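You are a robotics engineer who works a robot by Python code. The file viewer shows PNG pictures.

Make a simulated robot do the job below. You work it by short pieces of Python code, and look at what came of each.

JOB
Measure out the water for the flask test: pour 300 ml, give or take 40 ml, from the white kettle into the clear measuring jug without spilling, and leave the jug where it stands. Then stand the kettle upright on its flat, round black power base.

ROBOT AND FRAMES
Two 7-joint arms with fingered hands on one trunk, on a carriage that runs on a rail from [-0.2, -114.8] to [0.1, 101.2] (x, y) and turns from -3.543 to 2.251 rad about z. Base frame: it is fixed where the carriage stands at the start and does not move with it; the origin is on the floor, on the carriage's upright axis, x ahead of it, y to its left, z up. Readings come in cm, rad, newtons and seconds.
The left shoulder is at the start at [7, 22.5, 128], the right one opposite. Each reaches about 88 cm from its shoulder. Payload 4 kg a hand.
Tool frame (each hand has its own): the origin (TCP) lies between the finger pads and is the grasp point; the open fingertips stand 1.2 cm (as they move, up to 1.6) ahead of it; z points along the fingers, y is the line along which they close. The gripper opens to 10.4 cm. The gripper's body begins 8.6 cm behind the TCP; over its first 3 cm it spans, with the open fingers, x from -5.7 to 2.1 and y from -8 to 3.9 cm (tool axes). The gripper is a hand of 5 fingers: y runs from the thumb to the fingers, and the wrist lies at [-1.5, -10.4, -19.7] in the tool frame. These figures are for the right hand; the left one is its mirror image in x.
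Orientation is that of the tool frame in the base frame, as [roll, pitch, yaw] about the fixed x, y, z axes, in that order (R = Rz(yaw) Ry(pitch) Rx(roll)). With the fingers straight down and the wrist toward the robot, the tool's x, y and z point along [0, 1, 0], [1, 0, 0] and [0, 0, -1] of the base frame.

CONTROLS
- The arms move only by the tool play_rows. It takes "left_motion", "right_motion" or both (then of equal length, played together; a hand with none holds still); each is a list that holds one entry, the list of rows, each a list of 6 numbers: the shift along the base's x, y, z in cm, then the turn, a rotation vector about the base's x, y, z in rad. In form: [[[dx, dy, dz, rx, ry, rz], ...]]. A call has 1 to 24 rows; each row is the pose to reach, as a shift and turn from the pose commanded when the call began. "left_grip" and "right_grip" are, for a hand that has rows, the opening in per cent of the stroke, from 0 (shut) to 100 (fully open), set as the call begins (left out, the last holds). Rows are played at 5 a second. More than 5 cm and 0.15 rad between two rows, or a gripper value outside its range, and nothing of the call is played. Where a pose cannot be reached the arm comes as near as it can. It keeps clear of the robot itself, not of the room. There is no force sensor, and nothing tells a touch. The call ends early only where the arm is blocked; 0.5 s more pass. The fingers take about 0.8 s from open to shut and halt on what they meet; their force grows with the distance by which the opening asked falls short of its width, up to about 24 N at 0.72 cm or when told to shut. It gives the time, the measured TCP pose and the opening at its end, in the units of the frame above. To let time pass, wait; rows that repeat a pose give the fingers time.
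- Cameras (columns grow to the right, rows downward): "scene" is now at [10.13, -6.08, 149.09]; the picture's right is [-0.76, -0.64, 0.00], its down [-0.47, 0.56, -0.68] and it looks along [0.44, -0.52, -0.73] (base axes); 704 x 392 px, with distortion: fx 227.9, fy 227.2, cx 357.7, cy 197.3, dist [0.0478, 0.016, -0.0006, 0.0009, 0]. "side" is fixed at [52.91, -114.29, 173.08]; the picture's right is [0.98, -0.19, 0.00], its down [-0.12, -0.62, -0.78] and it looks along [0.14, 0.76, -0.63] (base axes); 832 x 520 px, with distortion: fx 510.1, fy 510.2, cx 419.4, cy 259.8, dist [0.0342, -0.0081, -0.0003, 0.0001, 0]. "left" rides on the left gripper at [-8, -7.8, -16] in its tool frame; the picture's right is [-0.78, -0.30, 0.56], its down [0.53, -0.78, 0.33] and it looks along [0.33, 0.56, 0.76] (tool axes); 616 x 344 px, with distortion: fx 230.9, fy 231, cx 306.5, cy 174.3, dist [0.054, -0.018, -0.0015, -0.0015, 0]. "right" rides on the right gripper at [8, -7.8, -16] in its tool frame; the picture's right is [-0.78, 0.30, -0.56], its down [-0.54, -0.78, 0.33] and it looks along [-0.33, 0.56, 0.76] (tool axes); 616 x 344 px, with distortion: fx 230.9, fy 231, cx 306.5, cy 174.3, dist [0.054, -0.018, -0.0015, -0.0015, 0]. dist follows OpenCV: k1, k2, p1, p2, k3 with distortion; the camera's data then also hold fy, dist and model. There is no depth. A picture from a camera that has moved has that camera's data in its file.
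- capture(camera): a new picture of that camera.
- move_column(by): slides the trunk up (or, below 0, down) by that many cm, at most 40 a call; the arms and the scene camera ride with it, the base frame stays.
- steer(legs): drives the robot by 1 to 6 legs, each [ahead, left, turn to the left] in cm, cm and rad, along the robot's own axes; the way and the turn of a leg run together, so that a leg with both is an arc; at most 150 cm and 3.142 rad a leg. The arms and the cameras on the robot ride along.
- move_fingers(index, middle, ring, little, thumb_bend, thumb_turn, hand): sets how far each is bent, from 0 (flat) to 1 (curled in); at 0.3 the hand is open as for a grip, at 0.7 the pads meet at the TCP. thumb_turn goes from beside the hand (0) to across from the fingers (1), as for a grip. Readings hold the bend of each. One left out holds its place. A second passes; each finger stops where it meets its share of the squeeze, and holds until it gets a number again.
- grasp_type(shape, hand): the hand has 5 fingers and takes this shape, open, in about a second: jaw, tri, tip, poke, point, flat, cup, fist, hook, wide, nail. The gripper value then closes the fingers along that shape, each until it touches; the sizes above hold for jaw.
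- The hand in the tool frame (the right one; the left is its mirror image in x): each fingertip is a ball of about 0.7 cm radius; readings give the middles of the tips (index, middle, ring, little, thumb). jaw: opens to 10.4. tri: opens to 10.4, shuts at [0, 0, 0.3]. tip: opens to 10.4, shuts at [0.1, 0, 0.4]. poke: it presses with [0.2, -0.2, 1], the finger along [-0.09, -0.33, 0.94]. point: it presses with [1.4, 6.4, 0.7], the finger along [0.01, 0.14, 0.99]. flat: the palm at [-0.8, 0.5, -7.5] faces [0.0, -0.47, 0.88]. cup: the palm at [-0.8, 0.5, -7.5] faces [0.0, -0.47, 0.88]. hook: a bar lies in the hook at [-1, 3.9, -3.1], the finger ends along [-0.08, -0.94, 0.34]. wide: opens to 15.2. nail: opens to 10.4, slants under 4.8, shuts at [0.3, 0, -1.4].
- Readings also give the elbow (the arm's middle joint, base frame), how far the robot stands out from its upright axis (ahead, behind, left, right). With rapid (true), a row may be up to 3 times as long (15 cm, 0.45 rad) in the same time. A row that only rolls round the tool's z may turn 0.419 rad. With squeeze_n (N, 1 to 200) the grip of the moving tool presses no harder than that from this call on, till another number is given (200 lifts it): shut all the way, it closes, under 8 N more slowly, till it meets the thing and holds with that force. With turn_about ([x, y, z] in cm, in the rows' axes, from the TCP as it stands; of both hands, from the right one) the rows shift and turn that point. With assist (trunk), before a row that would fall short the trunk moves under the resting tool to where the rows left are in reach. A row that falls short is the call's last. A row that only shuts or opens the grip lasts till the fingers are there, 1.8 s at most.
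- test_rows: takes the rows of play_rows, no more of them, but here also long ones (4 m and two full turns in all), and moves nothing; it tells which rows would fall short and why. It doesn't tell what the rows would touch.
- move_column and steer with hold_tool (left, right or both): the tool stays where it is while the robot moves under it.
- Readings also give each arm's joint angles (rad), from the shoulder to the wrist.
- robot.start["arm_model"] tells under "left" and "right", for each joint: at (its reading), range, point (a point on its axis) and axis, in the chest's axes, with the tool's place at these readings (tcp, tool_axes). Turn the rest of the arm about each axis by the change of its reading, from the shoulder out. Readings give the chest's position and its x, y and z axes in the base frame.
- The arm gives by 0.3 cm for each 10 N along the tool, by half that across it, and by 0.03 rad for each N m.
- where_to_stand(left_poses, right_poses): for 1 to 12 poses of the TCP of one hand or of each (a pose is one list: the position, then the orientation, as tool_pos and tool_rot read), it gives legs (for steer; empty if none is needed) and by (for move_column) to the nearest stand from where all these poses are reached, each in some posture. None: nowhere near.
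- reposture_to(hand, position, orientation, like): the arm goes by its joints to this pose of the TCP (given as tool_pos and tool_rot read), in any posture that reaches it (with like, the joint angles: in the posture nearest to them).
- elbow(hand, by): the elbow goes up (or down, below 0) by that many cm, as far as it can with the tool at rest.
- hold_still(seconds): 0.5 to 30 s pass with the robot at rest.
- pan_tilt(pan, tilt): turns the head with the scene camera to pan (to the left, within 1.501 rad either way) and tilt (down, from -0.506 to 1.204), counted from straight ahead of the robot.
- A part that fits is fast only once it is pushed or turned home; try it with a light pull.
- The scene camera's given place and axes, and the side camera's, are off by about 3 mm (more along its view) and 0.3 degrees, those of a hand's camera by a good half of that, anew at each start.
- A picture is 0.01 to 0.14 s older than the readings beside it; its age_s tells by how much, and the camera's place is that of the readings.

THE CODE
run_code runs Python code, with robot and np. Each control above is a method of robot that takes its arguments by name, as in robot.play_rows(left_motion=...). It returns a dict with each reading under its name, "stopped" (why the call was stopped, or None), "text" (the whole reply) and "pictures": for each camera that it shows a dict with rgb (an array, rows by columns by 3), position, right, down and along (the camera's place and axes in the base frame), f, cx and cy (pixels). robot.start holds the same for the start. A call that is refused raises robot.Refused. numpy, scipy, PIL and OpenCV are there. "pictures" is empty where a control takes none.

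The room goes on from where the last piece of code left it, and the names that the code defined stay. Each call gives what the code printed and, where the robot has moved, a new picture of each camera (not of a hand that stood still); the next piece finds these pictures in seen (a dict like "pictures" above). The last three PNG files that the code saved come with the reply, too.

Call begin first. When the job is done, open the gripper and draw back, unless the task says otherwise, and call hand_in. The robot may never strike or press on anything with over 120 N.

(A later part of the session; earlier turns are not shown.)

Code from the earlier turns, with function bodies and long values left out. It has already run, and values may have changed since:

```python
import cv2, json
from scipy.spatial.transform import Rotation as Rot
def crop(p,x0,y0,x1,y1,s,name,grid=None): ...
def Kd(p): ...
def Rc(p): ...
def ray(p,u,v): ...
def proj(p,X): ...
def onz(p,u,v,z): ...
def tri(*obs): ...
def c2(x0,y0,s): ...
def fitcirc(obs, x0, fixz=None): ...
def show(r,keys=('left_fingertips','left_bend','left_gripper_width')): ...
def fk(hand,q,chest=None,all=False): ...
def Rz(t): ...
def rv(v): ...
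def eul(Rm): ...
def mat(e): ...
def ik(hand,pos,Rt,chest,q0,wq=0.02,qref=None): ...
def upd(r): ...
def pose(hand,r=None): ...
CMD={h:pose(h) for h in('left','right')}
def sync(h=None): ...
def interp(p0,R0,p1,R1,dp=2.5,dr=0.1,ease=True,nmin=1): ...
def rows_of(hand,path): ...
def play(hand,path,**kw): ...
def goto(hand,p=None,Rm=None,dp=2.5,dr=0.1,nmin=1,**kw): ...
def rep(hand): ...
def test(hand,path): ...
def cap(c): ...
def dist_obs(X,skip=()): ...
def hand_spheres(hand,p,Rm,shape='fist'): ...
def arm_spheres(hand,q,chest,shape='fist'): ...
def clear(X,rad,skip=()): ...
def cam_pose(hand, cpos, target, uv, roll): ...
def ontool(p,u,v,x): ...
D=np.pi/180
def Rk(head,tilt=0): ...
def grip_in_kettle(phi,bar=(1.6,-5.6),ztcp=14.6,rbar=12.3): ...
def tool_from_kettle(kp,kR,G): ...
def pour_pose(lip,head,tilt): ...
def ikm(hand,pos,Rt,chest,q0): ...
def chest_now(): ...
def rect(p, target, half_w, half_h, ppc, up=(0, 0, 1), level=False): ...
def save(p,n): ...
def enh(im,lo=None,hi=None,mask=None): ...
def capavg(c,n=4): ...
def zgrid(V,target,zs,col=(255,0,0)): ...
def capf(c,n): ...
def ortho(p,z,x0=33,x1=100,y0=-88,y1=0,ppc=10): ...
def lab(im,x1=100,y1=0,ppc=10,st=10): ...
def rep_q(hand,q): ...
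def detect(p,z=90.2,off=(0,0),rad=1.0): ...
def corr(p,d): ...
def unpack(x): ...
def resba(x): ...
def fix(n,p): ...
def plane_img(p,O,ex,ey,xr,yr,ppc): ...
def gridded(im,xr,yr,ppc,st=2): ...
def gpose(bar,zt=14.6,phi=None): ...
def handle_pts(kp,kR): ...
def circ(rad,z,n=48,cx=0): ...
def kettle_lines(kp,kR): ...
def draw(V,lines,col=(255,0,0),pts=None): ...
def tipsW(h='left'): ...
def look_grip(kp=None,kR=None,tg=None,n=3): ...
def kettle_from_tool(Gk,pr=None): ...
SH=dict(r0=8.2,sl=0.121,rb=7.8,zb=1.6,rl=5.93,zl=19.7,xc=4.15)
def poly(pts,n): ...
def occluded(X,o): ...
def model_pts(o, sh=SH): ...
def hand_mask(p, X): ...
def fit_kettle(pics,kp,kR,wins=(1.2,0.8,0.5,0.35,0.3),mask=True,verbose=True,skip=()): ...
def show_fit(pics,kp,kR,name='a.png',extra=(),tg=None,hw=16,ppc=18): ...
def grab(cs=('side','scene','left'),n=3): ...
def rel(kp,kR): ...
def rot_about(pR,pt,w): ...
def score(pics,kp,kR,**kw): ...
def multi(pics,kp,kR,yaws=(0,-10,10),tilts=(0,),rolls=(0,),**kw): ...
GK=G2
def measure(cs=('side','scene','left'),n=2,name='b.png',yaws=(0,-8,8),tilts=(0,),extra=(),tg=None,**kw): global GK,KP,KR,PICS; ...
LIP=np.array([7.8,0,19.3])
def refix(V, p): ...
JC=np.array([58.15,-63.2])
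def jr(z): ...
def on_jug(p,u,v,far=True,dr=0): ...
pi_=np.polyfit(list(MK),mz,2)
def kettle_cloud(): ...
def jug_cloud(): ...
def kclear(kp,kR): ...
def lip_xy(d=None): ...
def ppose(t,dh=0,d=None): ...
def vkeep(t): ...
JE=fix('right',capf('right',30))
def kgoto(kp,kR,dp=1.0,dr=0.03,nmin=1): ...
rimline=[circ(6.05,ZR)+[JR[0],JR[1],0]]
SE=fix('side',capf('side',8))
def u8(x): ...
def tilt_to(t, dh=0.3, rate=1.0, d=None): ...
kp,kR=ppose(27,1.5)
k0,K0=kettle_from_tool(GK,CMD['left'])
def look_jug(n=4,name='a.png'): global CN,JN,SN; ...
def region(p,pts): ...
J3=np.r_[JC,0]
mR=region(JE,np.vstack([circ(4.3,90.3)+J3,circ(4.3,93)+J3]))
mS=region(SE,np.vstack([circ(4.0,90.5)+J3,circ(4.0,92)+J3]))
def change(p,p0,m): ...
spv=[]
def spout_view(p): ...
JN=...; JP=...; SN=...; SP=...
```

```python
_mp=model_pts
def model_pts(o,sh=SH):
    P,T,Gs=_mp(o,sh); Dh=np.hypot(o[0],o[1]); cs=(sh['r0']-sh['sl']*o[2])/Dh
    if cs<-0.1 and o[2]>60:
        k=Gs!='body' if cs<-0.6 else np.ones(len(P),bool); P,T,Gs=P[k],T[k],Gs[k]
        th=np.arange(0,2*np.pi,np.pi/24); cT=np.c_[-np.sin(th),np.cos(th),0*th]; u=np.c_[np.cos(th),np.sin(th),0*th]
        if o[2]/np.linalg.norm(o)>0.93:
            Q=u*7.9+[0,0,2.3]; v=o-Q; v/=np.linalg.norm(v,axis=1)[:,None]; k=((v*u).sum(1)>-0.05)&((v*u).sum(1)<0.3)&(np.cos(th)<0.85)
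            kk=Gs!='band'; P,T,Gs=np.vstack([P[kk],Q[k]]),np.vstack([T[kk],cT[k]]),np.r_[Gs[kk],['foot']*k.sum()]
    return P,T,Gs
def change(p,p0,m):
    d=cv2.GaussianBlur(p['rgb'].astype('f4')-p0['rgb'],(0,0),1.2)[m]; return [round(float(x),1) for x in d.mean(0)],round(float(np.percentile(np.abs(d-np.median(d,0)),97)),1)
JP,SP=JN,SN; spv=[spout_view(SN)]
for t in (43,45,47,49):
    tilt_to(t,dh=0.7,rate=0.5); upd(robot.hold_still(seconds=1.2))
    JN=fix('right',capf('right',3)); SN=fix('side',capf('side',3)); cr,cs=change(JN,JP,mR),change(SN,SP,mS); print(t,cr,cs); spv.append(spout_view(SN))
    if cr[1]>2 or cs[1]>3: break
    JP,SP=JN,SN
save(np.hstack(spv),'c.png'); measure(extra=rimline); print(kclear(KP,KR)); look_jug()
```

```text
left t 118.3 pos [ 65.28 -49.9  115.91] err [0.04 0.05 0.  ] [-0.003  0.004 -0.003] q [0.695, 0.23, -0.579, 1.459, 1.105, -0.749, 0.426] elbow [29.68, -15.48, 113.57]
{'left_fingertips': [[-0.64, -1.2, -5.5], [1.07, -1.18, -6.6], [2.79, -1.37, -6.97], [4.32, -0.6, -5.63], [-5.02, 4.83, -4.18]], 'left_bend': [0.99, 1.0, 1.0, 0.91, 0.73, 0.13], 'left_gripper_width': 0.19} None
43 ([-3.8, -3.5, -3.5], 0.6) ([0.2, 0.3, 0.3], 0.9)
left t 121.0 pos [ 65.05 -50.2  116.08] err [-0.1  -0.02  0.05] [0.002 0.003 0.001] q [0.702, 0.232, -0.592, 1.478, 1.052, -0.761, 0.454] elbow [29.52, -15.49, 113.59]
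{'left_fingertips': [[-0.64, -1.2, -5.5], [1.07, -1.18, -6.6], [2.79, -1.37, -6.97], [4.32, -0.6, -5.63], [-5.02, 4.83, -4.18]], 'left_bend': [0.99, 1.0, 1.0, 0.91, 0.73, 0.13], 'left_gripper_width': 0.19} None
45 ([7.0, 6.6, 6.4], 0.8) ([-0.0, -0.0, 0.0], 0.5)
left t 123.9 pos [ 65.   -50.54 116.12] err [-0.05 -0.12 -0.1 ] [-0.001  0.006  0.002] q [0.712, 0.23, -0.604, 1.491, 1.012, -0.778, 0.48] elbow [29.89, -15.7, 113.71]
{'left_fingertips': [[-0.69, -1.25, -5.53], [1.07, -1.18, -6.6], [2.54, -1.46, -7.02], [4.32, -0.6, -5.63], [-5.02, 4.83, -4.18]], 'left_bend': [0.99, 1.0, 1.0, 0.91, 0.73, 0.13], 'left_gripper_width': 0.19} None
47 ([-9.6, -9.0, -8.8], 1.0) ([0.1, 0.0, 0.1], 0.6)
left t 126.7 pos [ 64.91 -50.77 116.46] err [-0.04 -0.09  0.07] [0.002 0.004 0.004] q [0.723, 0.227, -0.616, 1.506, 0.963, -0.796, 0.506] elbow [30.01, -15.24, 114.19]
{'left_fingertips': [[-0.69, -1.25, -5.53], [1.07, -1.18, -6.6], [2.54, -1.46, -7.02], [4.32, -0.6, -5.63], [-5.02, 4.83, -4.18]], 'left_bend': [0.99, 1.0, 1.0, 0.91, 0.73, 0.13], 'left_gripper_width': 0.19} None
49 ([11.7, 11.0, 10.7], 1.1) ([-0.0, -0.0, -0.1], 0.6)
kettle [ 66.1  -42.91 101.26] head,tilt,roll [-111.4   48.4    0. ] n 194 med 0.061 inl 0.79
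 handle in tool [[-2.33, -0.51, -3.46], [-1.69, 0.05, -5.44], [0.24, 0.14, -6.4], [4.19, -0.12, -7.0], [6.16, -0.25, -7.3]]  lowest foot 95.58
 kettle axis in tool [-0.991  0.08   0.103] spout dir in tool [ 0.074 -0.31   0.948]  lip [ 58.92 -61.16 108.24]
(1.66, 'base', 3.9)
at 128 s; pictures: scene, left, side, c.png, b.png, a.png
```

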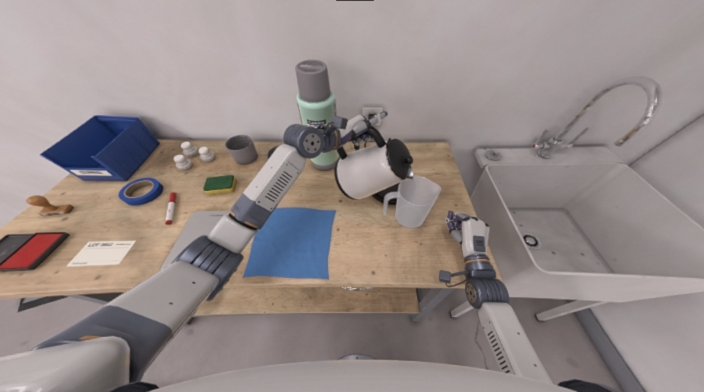

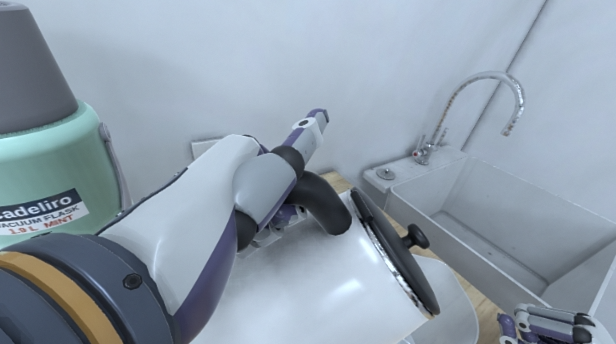

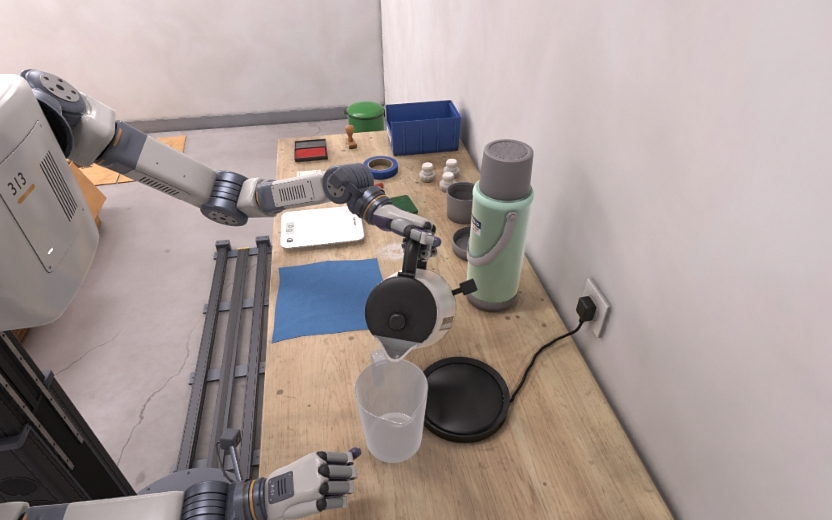

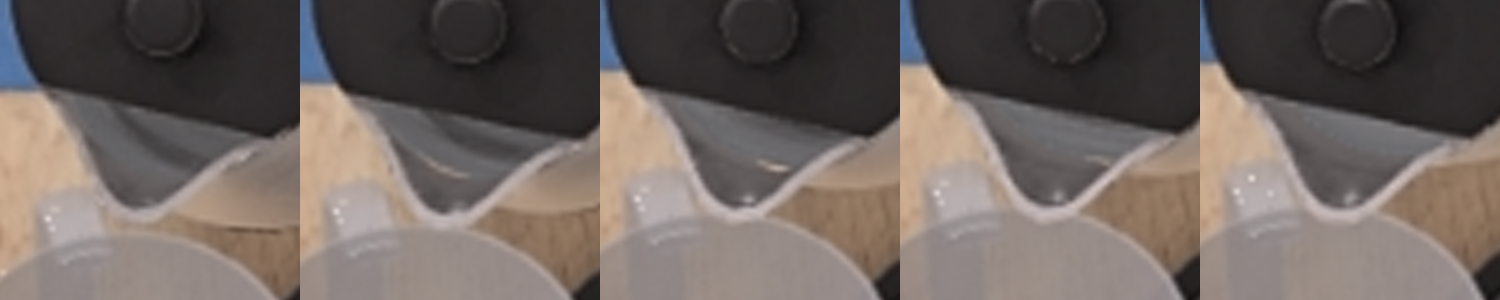

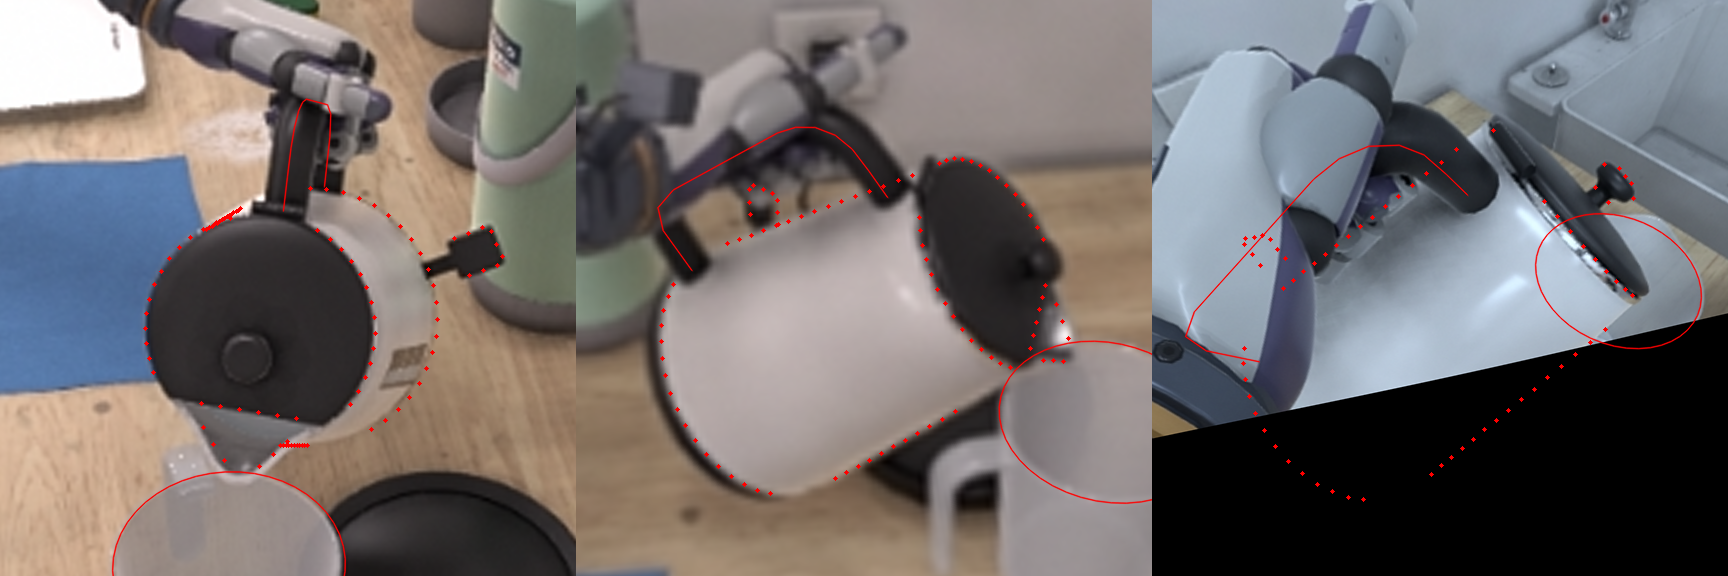

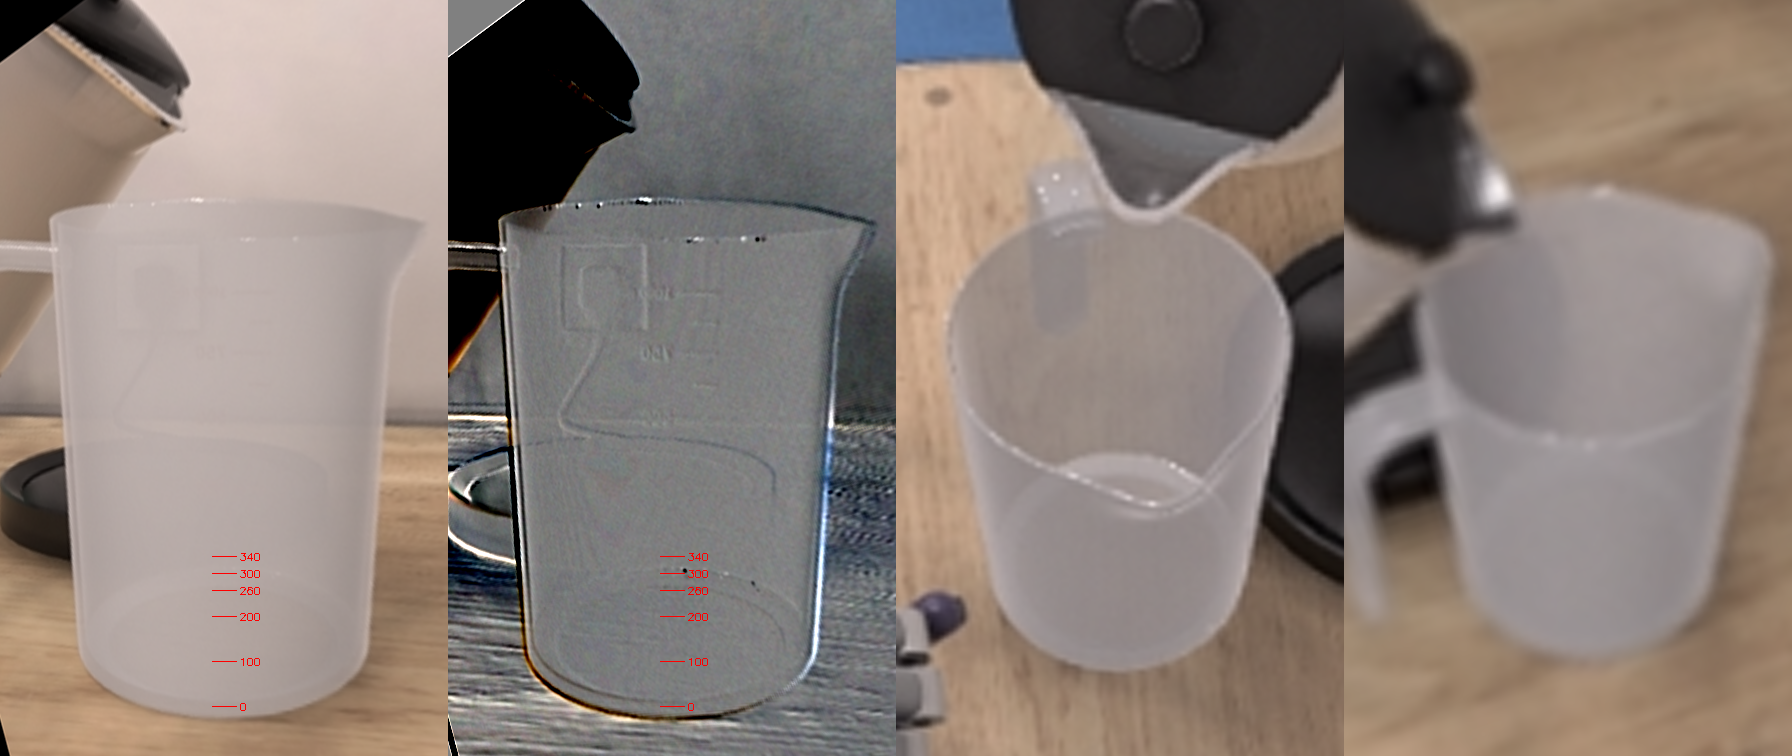

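```python
def norm_to(p,p0):
    m=np.zeros(p['rgb'].shape[:2],bool); m[20:110,330:600]=True
    g=np.median(p0['rgb'][m],0)/np.median(p['rgb'][m],0); q=dict(p0); q['rgb']=(p['rgb']*g).astype('f4'); return q
def look_jug(n=4,name='a.png',ref=None):
    global JN,SN,CN
    JN=fix('right',capf('right',n)); SN=fix('side',capf('side',2)); CN=fix('scene',capf('scene',2)); ref=JE if ref is None else ref
    V=rect(norm_to(JN,ref),[58,-63.2,99],8,13.5,28,level=True); V0=rect(ref,[58,-63.2,99],8,13.5,28,level=True)
    A=u8(V['rgb']); df=V['rgb']-V0['rgb']; B=u8(128+8*df)
    for ml in(0,100,200,260,300,340):
        z=np.polyval(pi_,ml); d=V['position'][:2]-JC; d/=np.linalg.norm(d); u,v=proj(V,np.r_[JC+d*(jr(z)-0.2),z])[0]
        for im in(A,B): cv2.line(im,(int(u)-12,int(v)),(int(u)+12,int(v)),(255,0,0),1); cv2.putText(im,str(ml),(int(u)+15,int(v)+4),0,0.35,(255,0,0),1)
    W=u8(rect(SN,[58,-62.5,101],8,13.5,28)['rgb']); Cc=u8(rect(CN,[58,-62.5,101],8,13.5,28)['rgb'])
    save(np.hstack([A,B,W,Cc]),name)
JE2=fix('right',capf('right',20)); SE2=fix('side',capf('side',10)); CE2=fix('scene',capf('scene',10))
def gap_view(p): return u8(rect(p,[58.5,-62,105.5],5,5,30)['rgb'])
def steps(ts,dh=0.6,wait=1.2):
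    global JP,SP,JN,SN
    spv=[];gv=[]
    for t in ts:
        tilt_to(t,dh=dh,rate=0.5); upd(robot.hold_still(seconds=wait))
        JN=fix('right',capf('right',3)); SN=fix('side',capf('side',3)); cr,cs=change(norm_to(JN,JP),JP,mR),change(SN,SP,mS); print(t,cr,cs); spv.append(spout_view(SN)); gv.append(gap_view(JN))
        JP,SP=JN,SN
        if cr[1]>1.8 or cs[1]>2 or max(np.abs(cs[0]))>1.5: break
    save(np.vstack([np.hstack(spv),np.hstack(gv)]),'c.png')
steps((51,53,55,57))
measure(extra=rimline); print(kclear(KP,KR)); look_jug(ref=JE2)
```

```text
left t 129.9 pos [ 64.86 -51.12 116.67] err [ 0.02 -0.07  0.07] [-0.001  0.006  0.006] q [0.74, 0.222, -0.63, 1.515, 0.923, -0.824, 0.525] elbow [30.59, -15.71, 114.52]
{'left_fingertips': [[-0.69, -1.25, -5.53], [0.98, -1.32, -6.62], [2.54, -1.46, -7.02], [4.32, -0.6, -5.63], [-5.02, 4.83, -4.18]], 'left_bend': [0.99, 1.0, 1.0, 0.91, 0.73, 0.13], 'left_gripper_width': 0.19} None
51 ([-0.1, -0.4, -0.3], 0.6) ([0.0, -0.0, 0.0], 0.6)
left t 132.3 pos [ 64.66 -51.4  116.81] err [-0.06 -0.06 -0.03] [-0.003  0.009 -0.002] q [0.752, 0.22, -0.644, 1.524, 0.897, -0.843, 0.534] elbow [30.89, -15.84, 114.73]
{'left_fingertips': [[-0.69, -1.25, -5.53], [0.98, -1.32, -6.62], [2.54, -1.46, -7.02], [4.32, -0.6, -5.63], [-4.98, 4.79, -4.13]], 'left_bend': [0.99, 1.0, 1.0, 0.91, 0.73, 0.13], 'left_gripper_width': 0.19} None
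53 ([0.0, 0.2, 0.3], 0.6) ([-0.1, -0.1, -0.1], 0.6)
left t 135.1 pos [ 64.56 -51.69 117.02] err [-0.04 -0.05 -0.04] [-0.003  0.002  0.001] q [0.764, 0.215, -0.656, 1.536, 0.853, -0.864, 0.555] elbow [31.42, -16.11, 114.91]
{'left_fingertips': [[-0.69, -1.25, -5.53], [0.98, -1.32, -6.62], [2.54, -1.46, -7.02], [4.32, -0.6, -5.63], [-5.11, 4.8, -4.24]], 'left_bend': [0.99, 1.0, 1.0, 0.91, 0.73, 0.13], 'left_gripper_width': 0.19} None
55 ([-0.1, 0.1, 0.0], 0.5) ([-0.0, -0.0, 0.0], 0.5)
left t 137.9 pos [ 64.32 -52.01 117.21] err [-0.15 -0.05 -0.07] [-0.005  0.005  0.004] q [0.775, 0.208, -0.668, 1.546, 0.813, -0.883, 0.572] elbow [31.46, -16.34, 115.13]
{'left_fingertips': [[-0.69, -1.25, -5.53], [0.98, -1.32, -6.62], [2.54, -1.46, -7.02], [4.32, -0.6, -5.63], [-5.11, 4.8, -4.24]], 'left_bend': [0.99, 1.0, 1.0, 0.91, 0.73, 0.13], 'left_gripper_width': 0.19} None
57 ([-0.1, -0.2, -0.3], 0.6) ([-0.1, -0.1, -0.1], 0.7)
kettle [ 66.22 -42.21 103.37] head,tilt,roll [-113.1   56.5   -1.8] n 185 med 0.051 inl 0.85
 handle in tool [[-2.41, -0.29, -3.45], [-1.76, 0.28, -5.42], [0.17, 0.35, -6.39], [4.11, 0.05, -7.0], [6.09, -0.11, -7.3]]  lowest foot 97.02
 kettle axis in tool [-0.99   0.092  0.105] spout dir in tool [ 0.071 -0.32   0.945]  lip [ 58.77 -61.2  107.49]
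(1.79, 'base', 5.7)
at 140 s; pictures: scene, left, side, c.png, b.png, a.png
```

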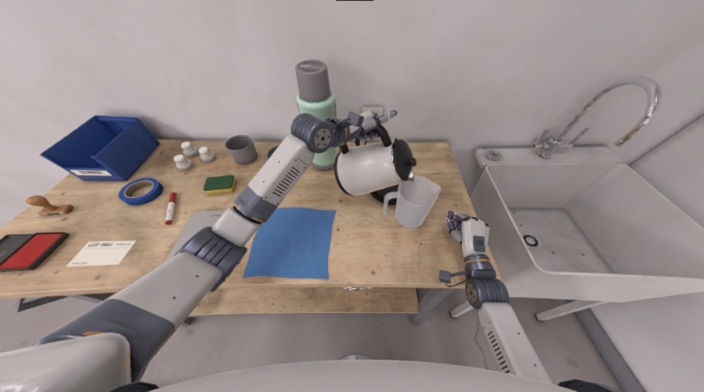

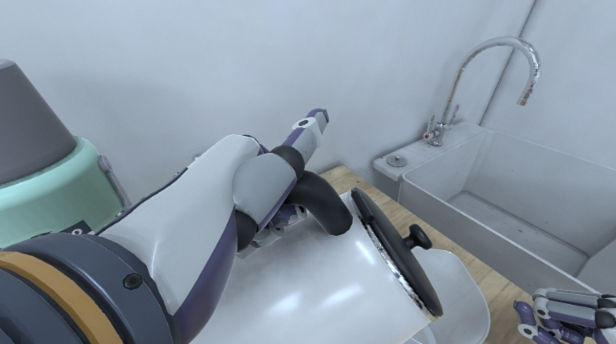

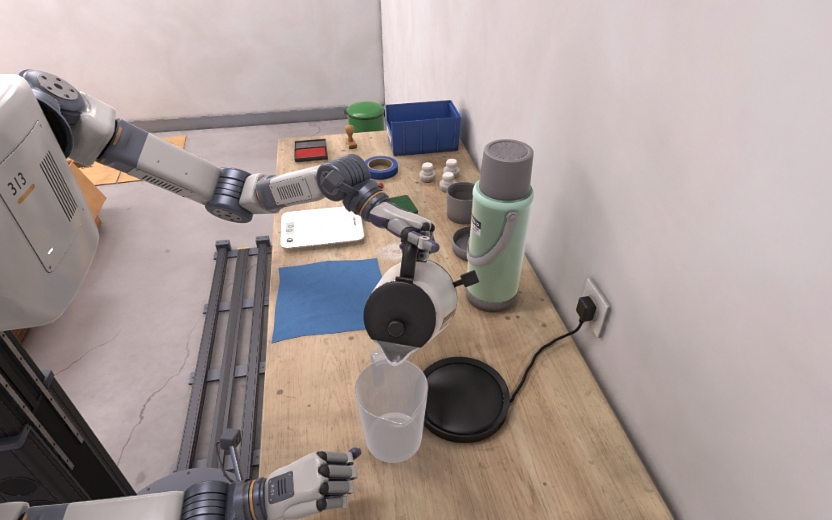

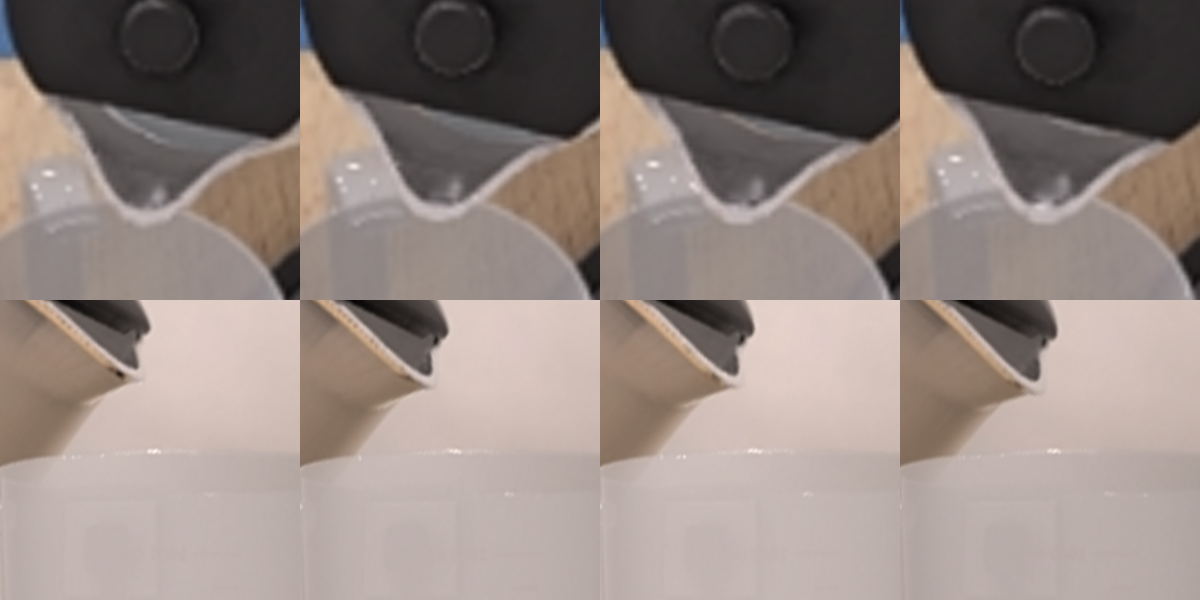

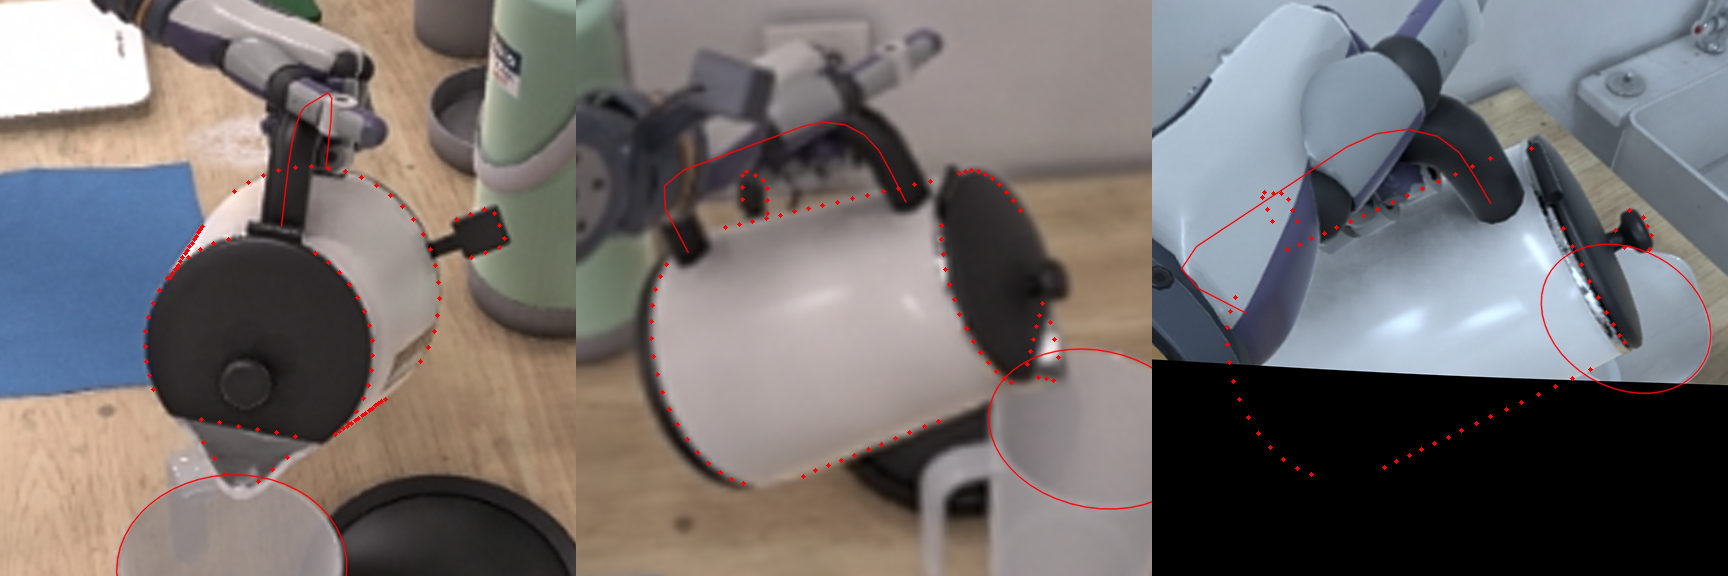

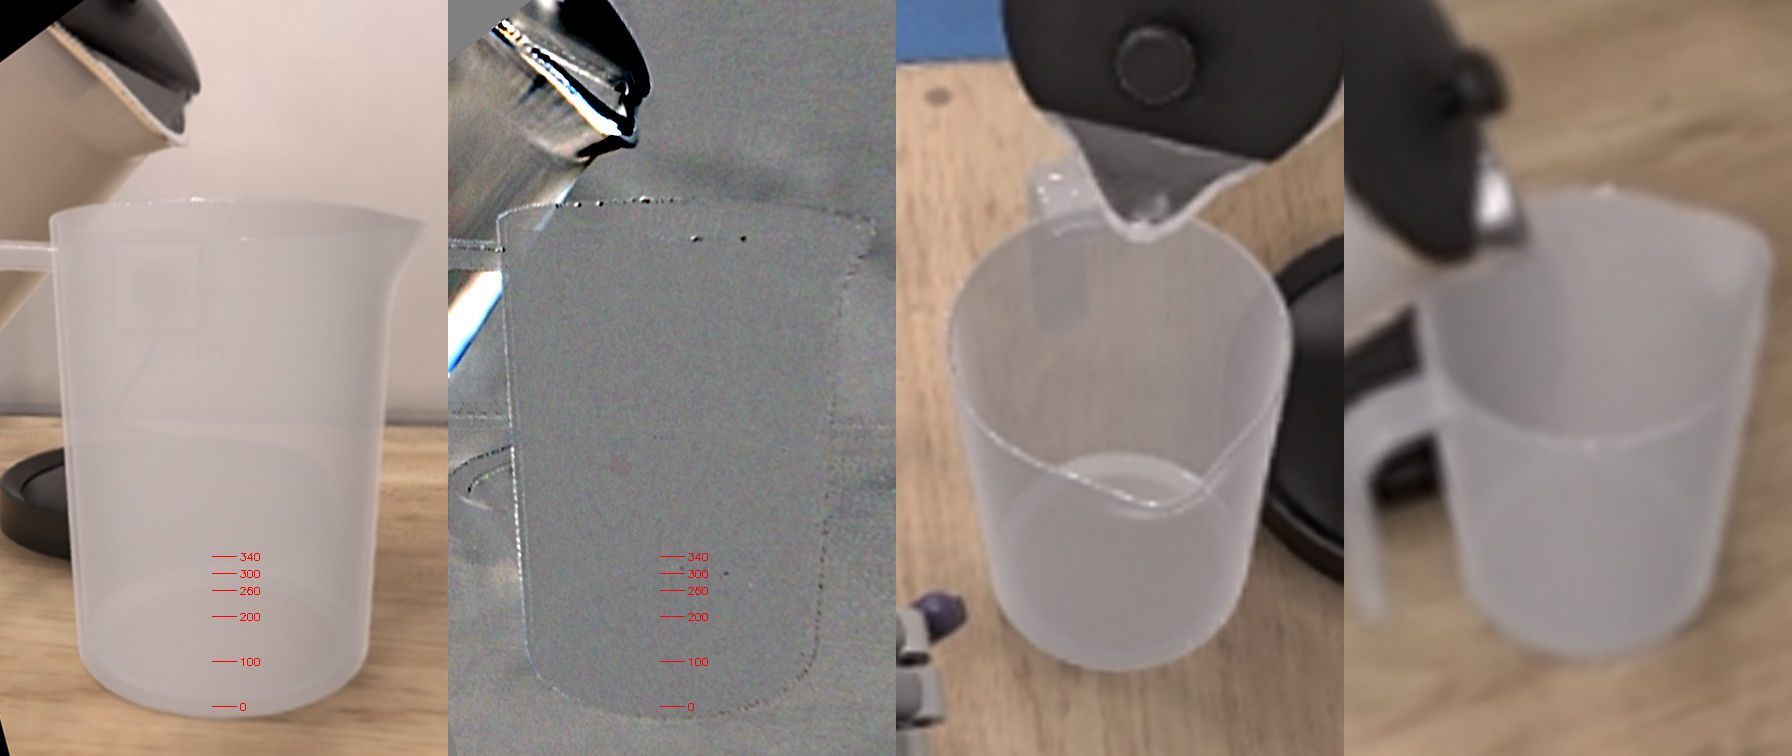

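```python
DL=2.1
steps((59,61,63,65))
measure(extra=rimline); print(kclear(KP,KR)); look_jug(ref=JE2)
```

```text
left t 141.6 pos [ 64.19 -52.49 117.37] err [ 0.07 -0.02 -0.03] [0.002 0.002 0.003] q [0.78, 0.204, -0.686, 1.566, 0.773, -0.894, 0.578] elbow [31.74, -16.59, 115.11]
{'left_fingertips': [[-0.69, -1.25, -5.53], [0.98, -1.32, -6.62], [2.54, -1.46, -7.02], [4.32, -0.6, -5.63], [-5.11, 4.8, -4.24]], 'left_bend': [0.99, 1.0, 1.0, 0.91, 0.73, 0.13], 'left_gripper_width': 0.19} None
59 ([-0.1, -0.2, 0.0], 0.5) ([0.0, 0.1, 0.1], 0.8)
left t 144.2 pos [ 63.96 -52.91 117.58] err [-0.02 -0.11 -0.01] [-0.007  0.001  0.005] q [0.815, 0.227, -0.744, 1.576, 0.752, -0.883, 0.632] elbow [32.09, -16.11, 116.02]
{'left_fingertips': [[-0.71, -1.23, -5.71], [0.98, -1.32, -6.62], [2.54, -1.46, -7.02], [4.32, -0.6, -5.63], [-5.11, 4.8, -4.24]], 'left_bend': [0.99, 1.0, 1.0, 0.91, 0.73, 0.13], 'left_gripper_width': 0.17} None
61 ([0.2, 0.3, -0.0], 0.5) ([-0.0, -0.1, -0.1], 0.6)
left t 147.1 pos [ 63.71 -53.27 117.74] err [-0.13 -0.12 -0.03] [-0.003  0.002 -0.001] q [0.831, 0.218, -0.757, 1.581, 0.728, -0.911, 0.635] elbow [32.37, -16.03, 116.23]
{'left_fingertips': [[-0.71, -1.23, -5.71], [0.98, -1.32, -6.62], [2.54, -1.46, -7.02], [4.33, -0.61, -5.47], [-5.11, 4.8, -4.24]], 'left_bend': [0.99, 1.0, 1.0, 0.91, 0.73, 0.13], 'left_gripper_width': 0.17} None
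63 ([0.0, -0.0, 0.2], 0.6) ([0.0, -0.0, -0.0], 0.5)
left t 149.8 pos [ 63.71 -53.5  117.95] err [0.01 0.01 0.02] [-0.001  0.003  0.001] q [0.845, 0.209, -0.771, 1.587, 0.695, -0.935, 0.646] elbow [32.71, -16.61, 116.82]
{'left_fingertips': [[-0.71, -1.23, -5.71], [0.98, -1.32, -6.62], [2.54, -1.46, -7.02], [4.33, -0.61, -5.47], [-5.11, 4.8, -4.24]], 'left_bend': [0.99, 1.0, 1.0, 0.91, 0.73, 0.13], 'left_gripper_width': 0.17} None
65 ([-0.2, -0.3, -0.1], 0.6) ([0.0, 0.1, 0.0], 0.5)
kettle [ 66.29 -42.12 105.54] head,tilt,roll [-113.2   64.1   -1.2] n 152 med 0.056 inl 0.77
 handle in tool [[-2.42, -0.38, -3.52], [-1.74, 0.2, -5.48], [0.2, 0.27, -6.42], [4.16, -0.05, -6.97], [6.13, -0.21, -7.25]]  lowest foot 98.7
 kettle axis in tool [-0.991  0.095  0.09 ] spout dir in tool [ 0.055 -0.326  0.944]  lip [ 58.48 -61.37 106.94]
(1.83, 'base', 7.5)
at 151 s; pictures: scene, left, side, c.png, b.png, a.png
```

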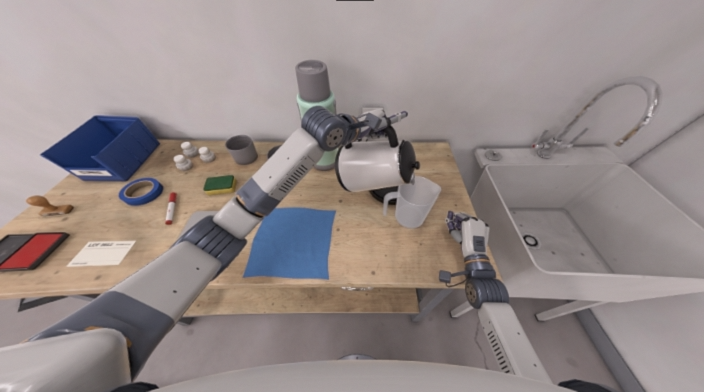

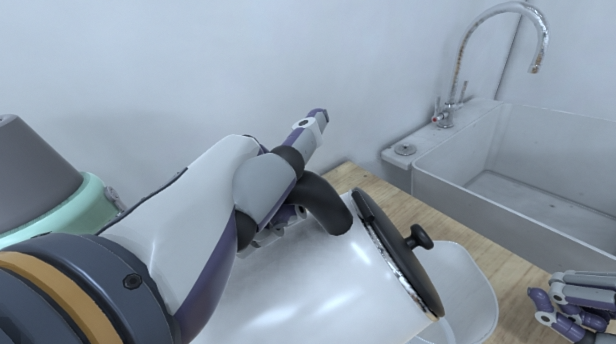

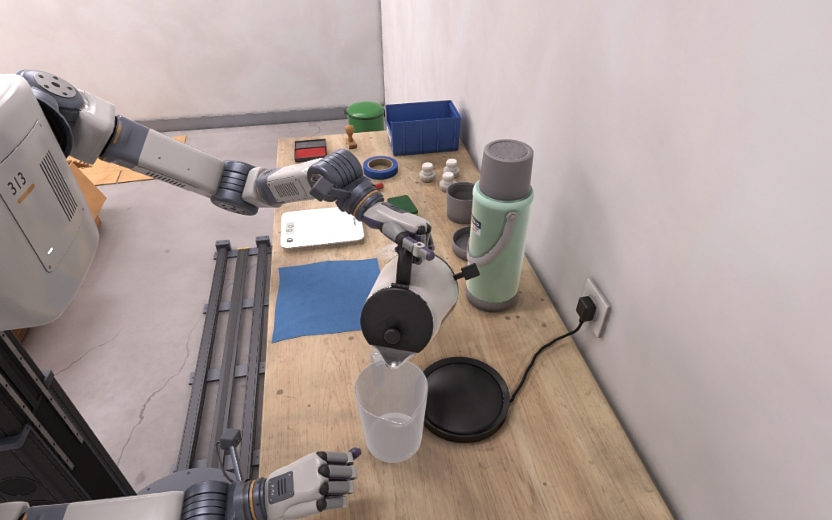

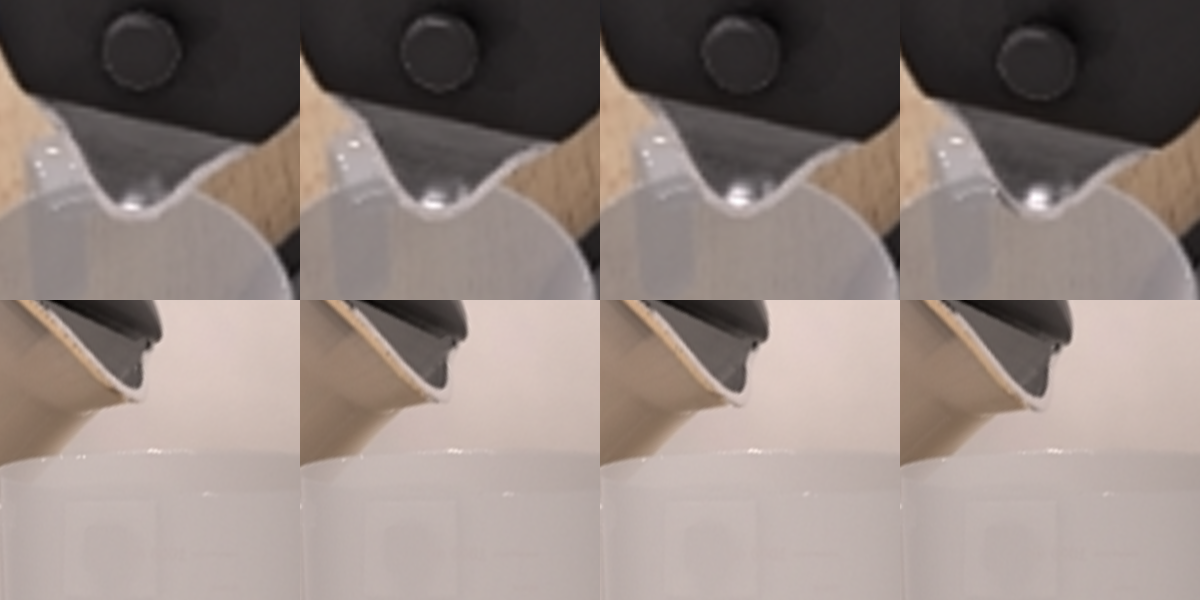

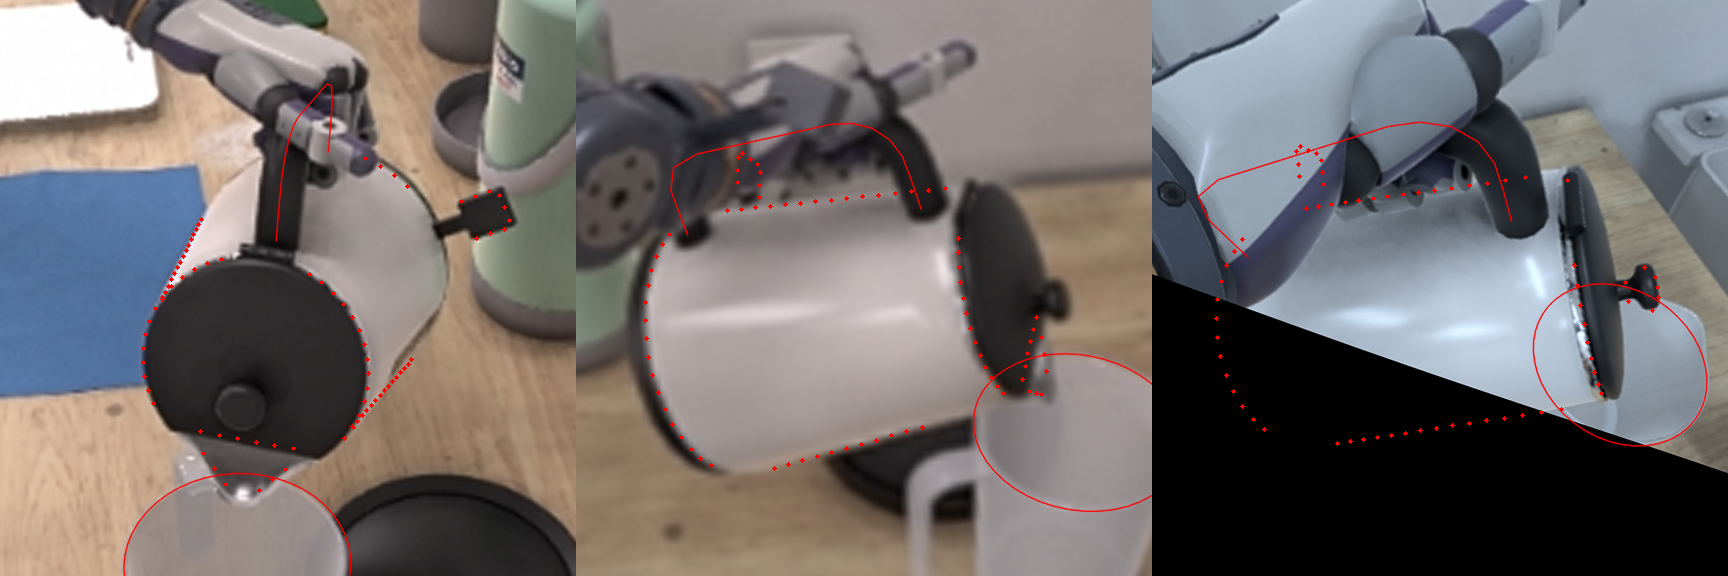

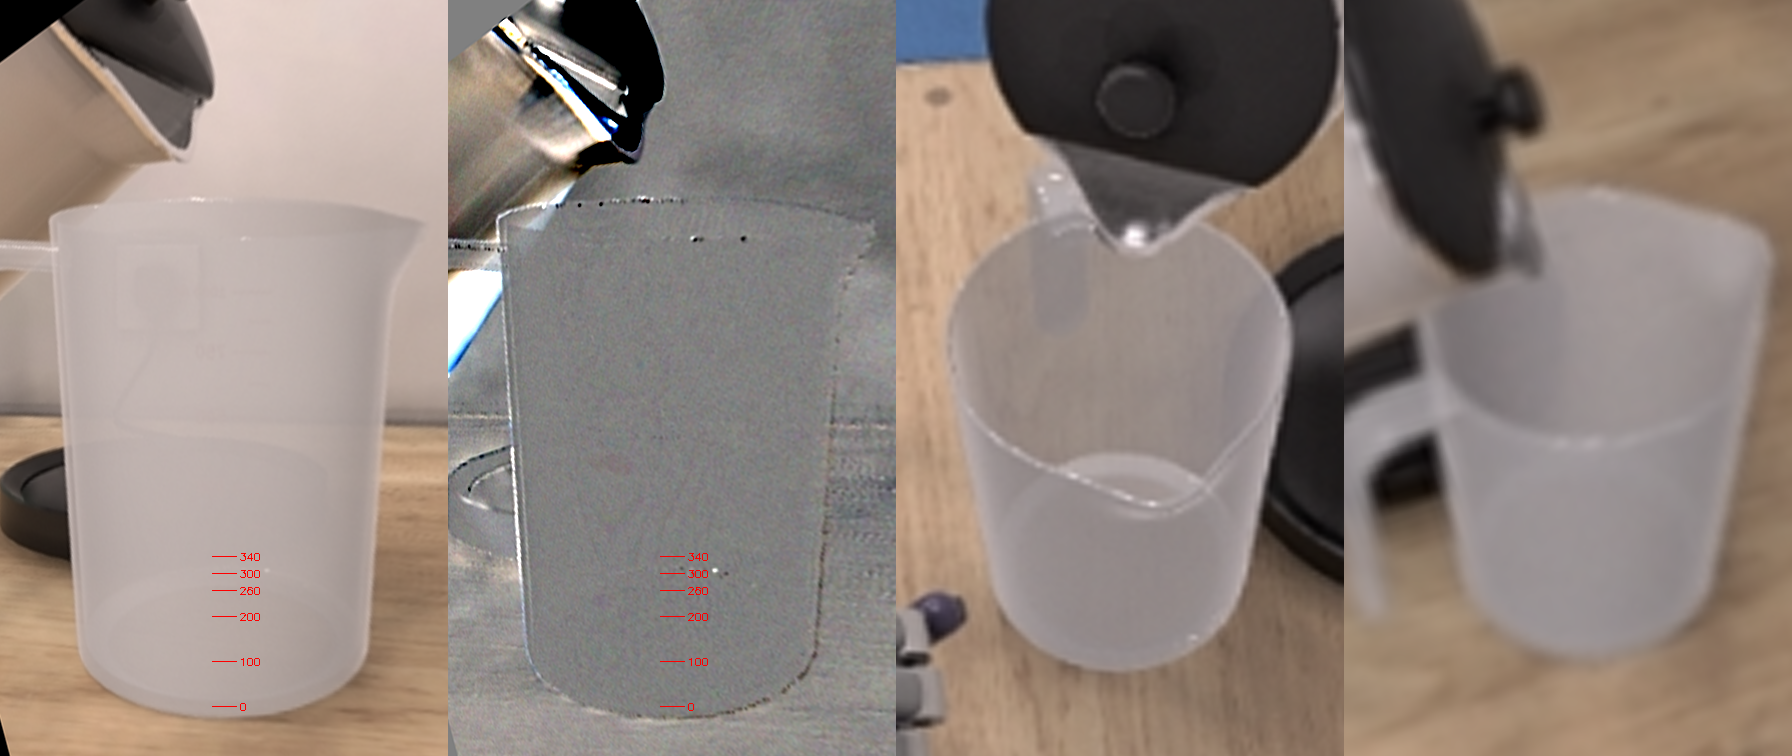

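```python
JE2=fix('right',capf('right',20)); SE2=fix('side',capf('side',10)); CE2=fix('scene',capf('scene',10))
steps((66,68,70,72),dh=0.5)
measure(extra=rimline); print(kclear(KP,KR)); look_jug(ref=JE2)
```

```text
left t 152.6 pos [ 63.65 -53.62 117.86] err [-0.11  0.07 -0.06] [-0.002  0.003 -0.002] q [0.852, 0.204, -0.784, 1.59, 0.663, -0.946, 0.649] elbow [32.78, -16.59, 116.91]
{'left_fingertips': [[-0.71, -1.23, -5.71], [0.98, -1.32, -6.62], [2.54, -1.46, -7.02], [4.33, -0.61, -5.47], [-5.11, 4.8, -4.24]], 'left_bend': [0.99, 1.0, 1.0, 0.91, 0.73, 0.13], 'left_gripper_width': 0.17} None
66 ([0.1, -0.1, -0.2], 0.5) ([-0.0, -0.0, -0.0], 0.5)
left t 155.3 pos [ 63.62 -54.12 118.08] err [ 0.01 -0.05 -0.07] [-0.     0.002  0.001] q [0.866, 0.194, -0.798, 1.593, 0.632, -0.974, 0.66] elbow [33.23, -16.94, 117.26]
{'left_fingertips': [[-0.71, -1.23, -5.71], [0.98, -1.32, -6.62], [2.54, -1.46, -7.02], [4.33, -0.61, -5.47], [-5.11, 4.8, -4.24]], 'left_bend': [0.99, 1.0, 1.0, 0.91, 0.73, 0.12], 'left_gripper_width': 0.17} None
68 ([0.1, 0.2, 0.4], 0.5) ([0.0, 0.0, 0.0], 0.5)
left t 158.1 pos [ 63.61 -54.41 118.28] err [ 0.15  0.04 -0.08] [0.003 0.007 0.003] q [0.883, 0.18, -0.812, 1.595, 0.602, -1.004, 0.667] elbow [33.54, -17.31, 117.73]
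{'left_fingertips': [[-0.52, -1.16, -5.69], [0.98, -1.32, -6.62], [2.54, -1.46, -7.02], [4.33, -0.61, -5.47], [-5.11, 4.8, -4.24]], 'left_bend': [0.99, 1.0, 1.0, 0.91, 0.73, 0.12], 'left_gripper_width': 0.17} None
70 ([1.2, 1.4, 1.5], 3.1) ([0.1, 0.5, 0.9], 2.4)
kettle [ 66.51 -42.06 107.11] head,tilt,roll [-112.4   69.7   -0.5] n 135 med 0.043 inl 0.9
 handle in tool [[-2.55, -0.47, -3.6], [-1.86, 0.1, -5.56], [0.08, 0.17, -6.48], [4.04, -0.14, -7.01], [6.02, -0.29, -7.28]]  lowest foot 99.98
 kettle axis in tool [-0.992  0.094  0.085] spout dir in tool [ 0.051 -0.323  0.945]  lip [ 58.74 -61.37 106.47]
(1.82, 'base', 8.9)
at 163 s; pictures: scene, left, side, c.png, b.png, a.png
```

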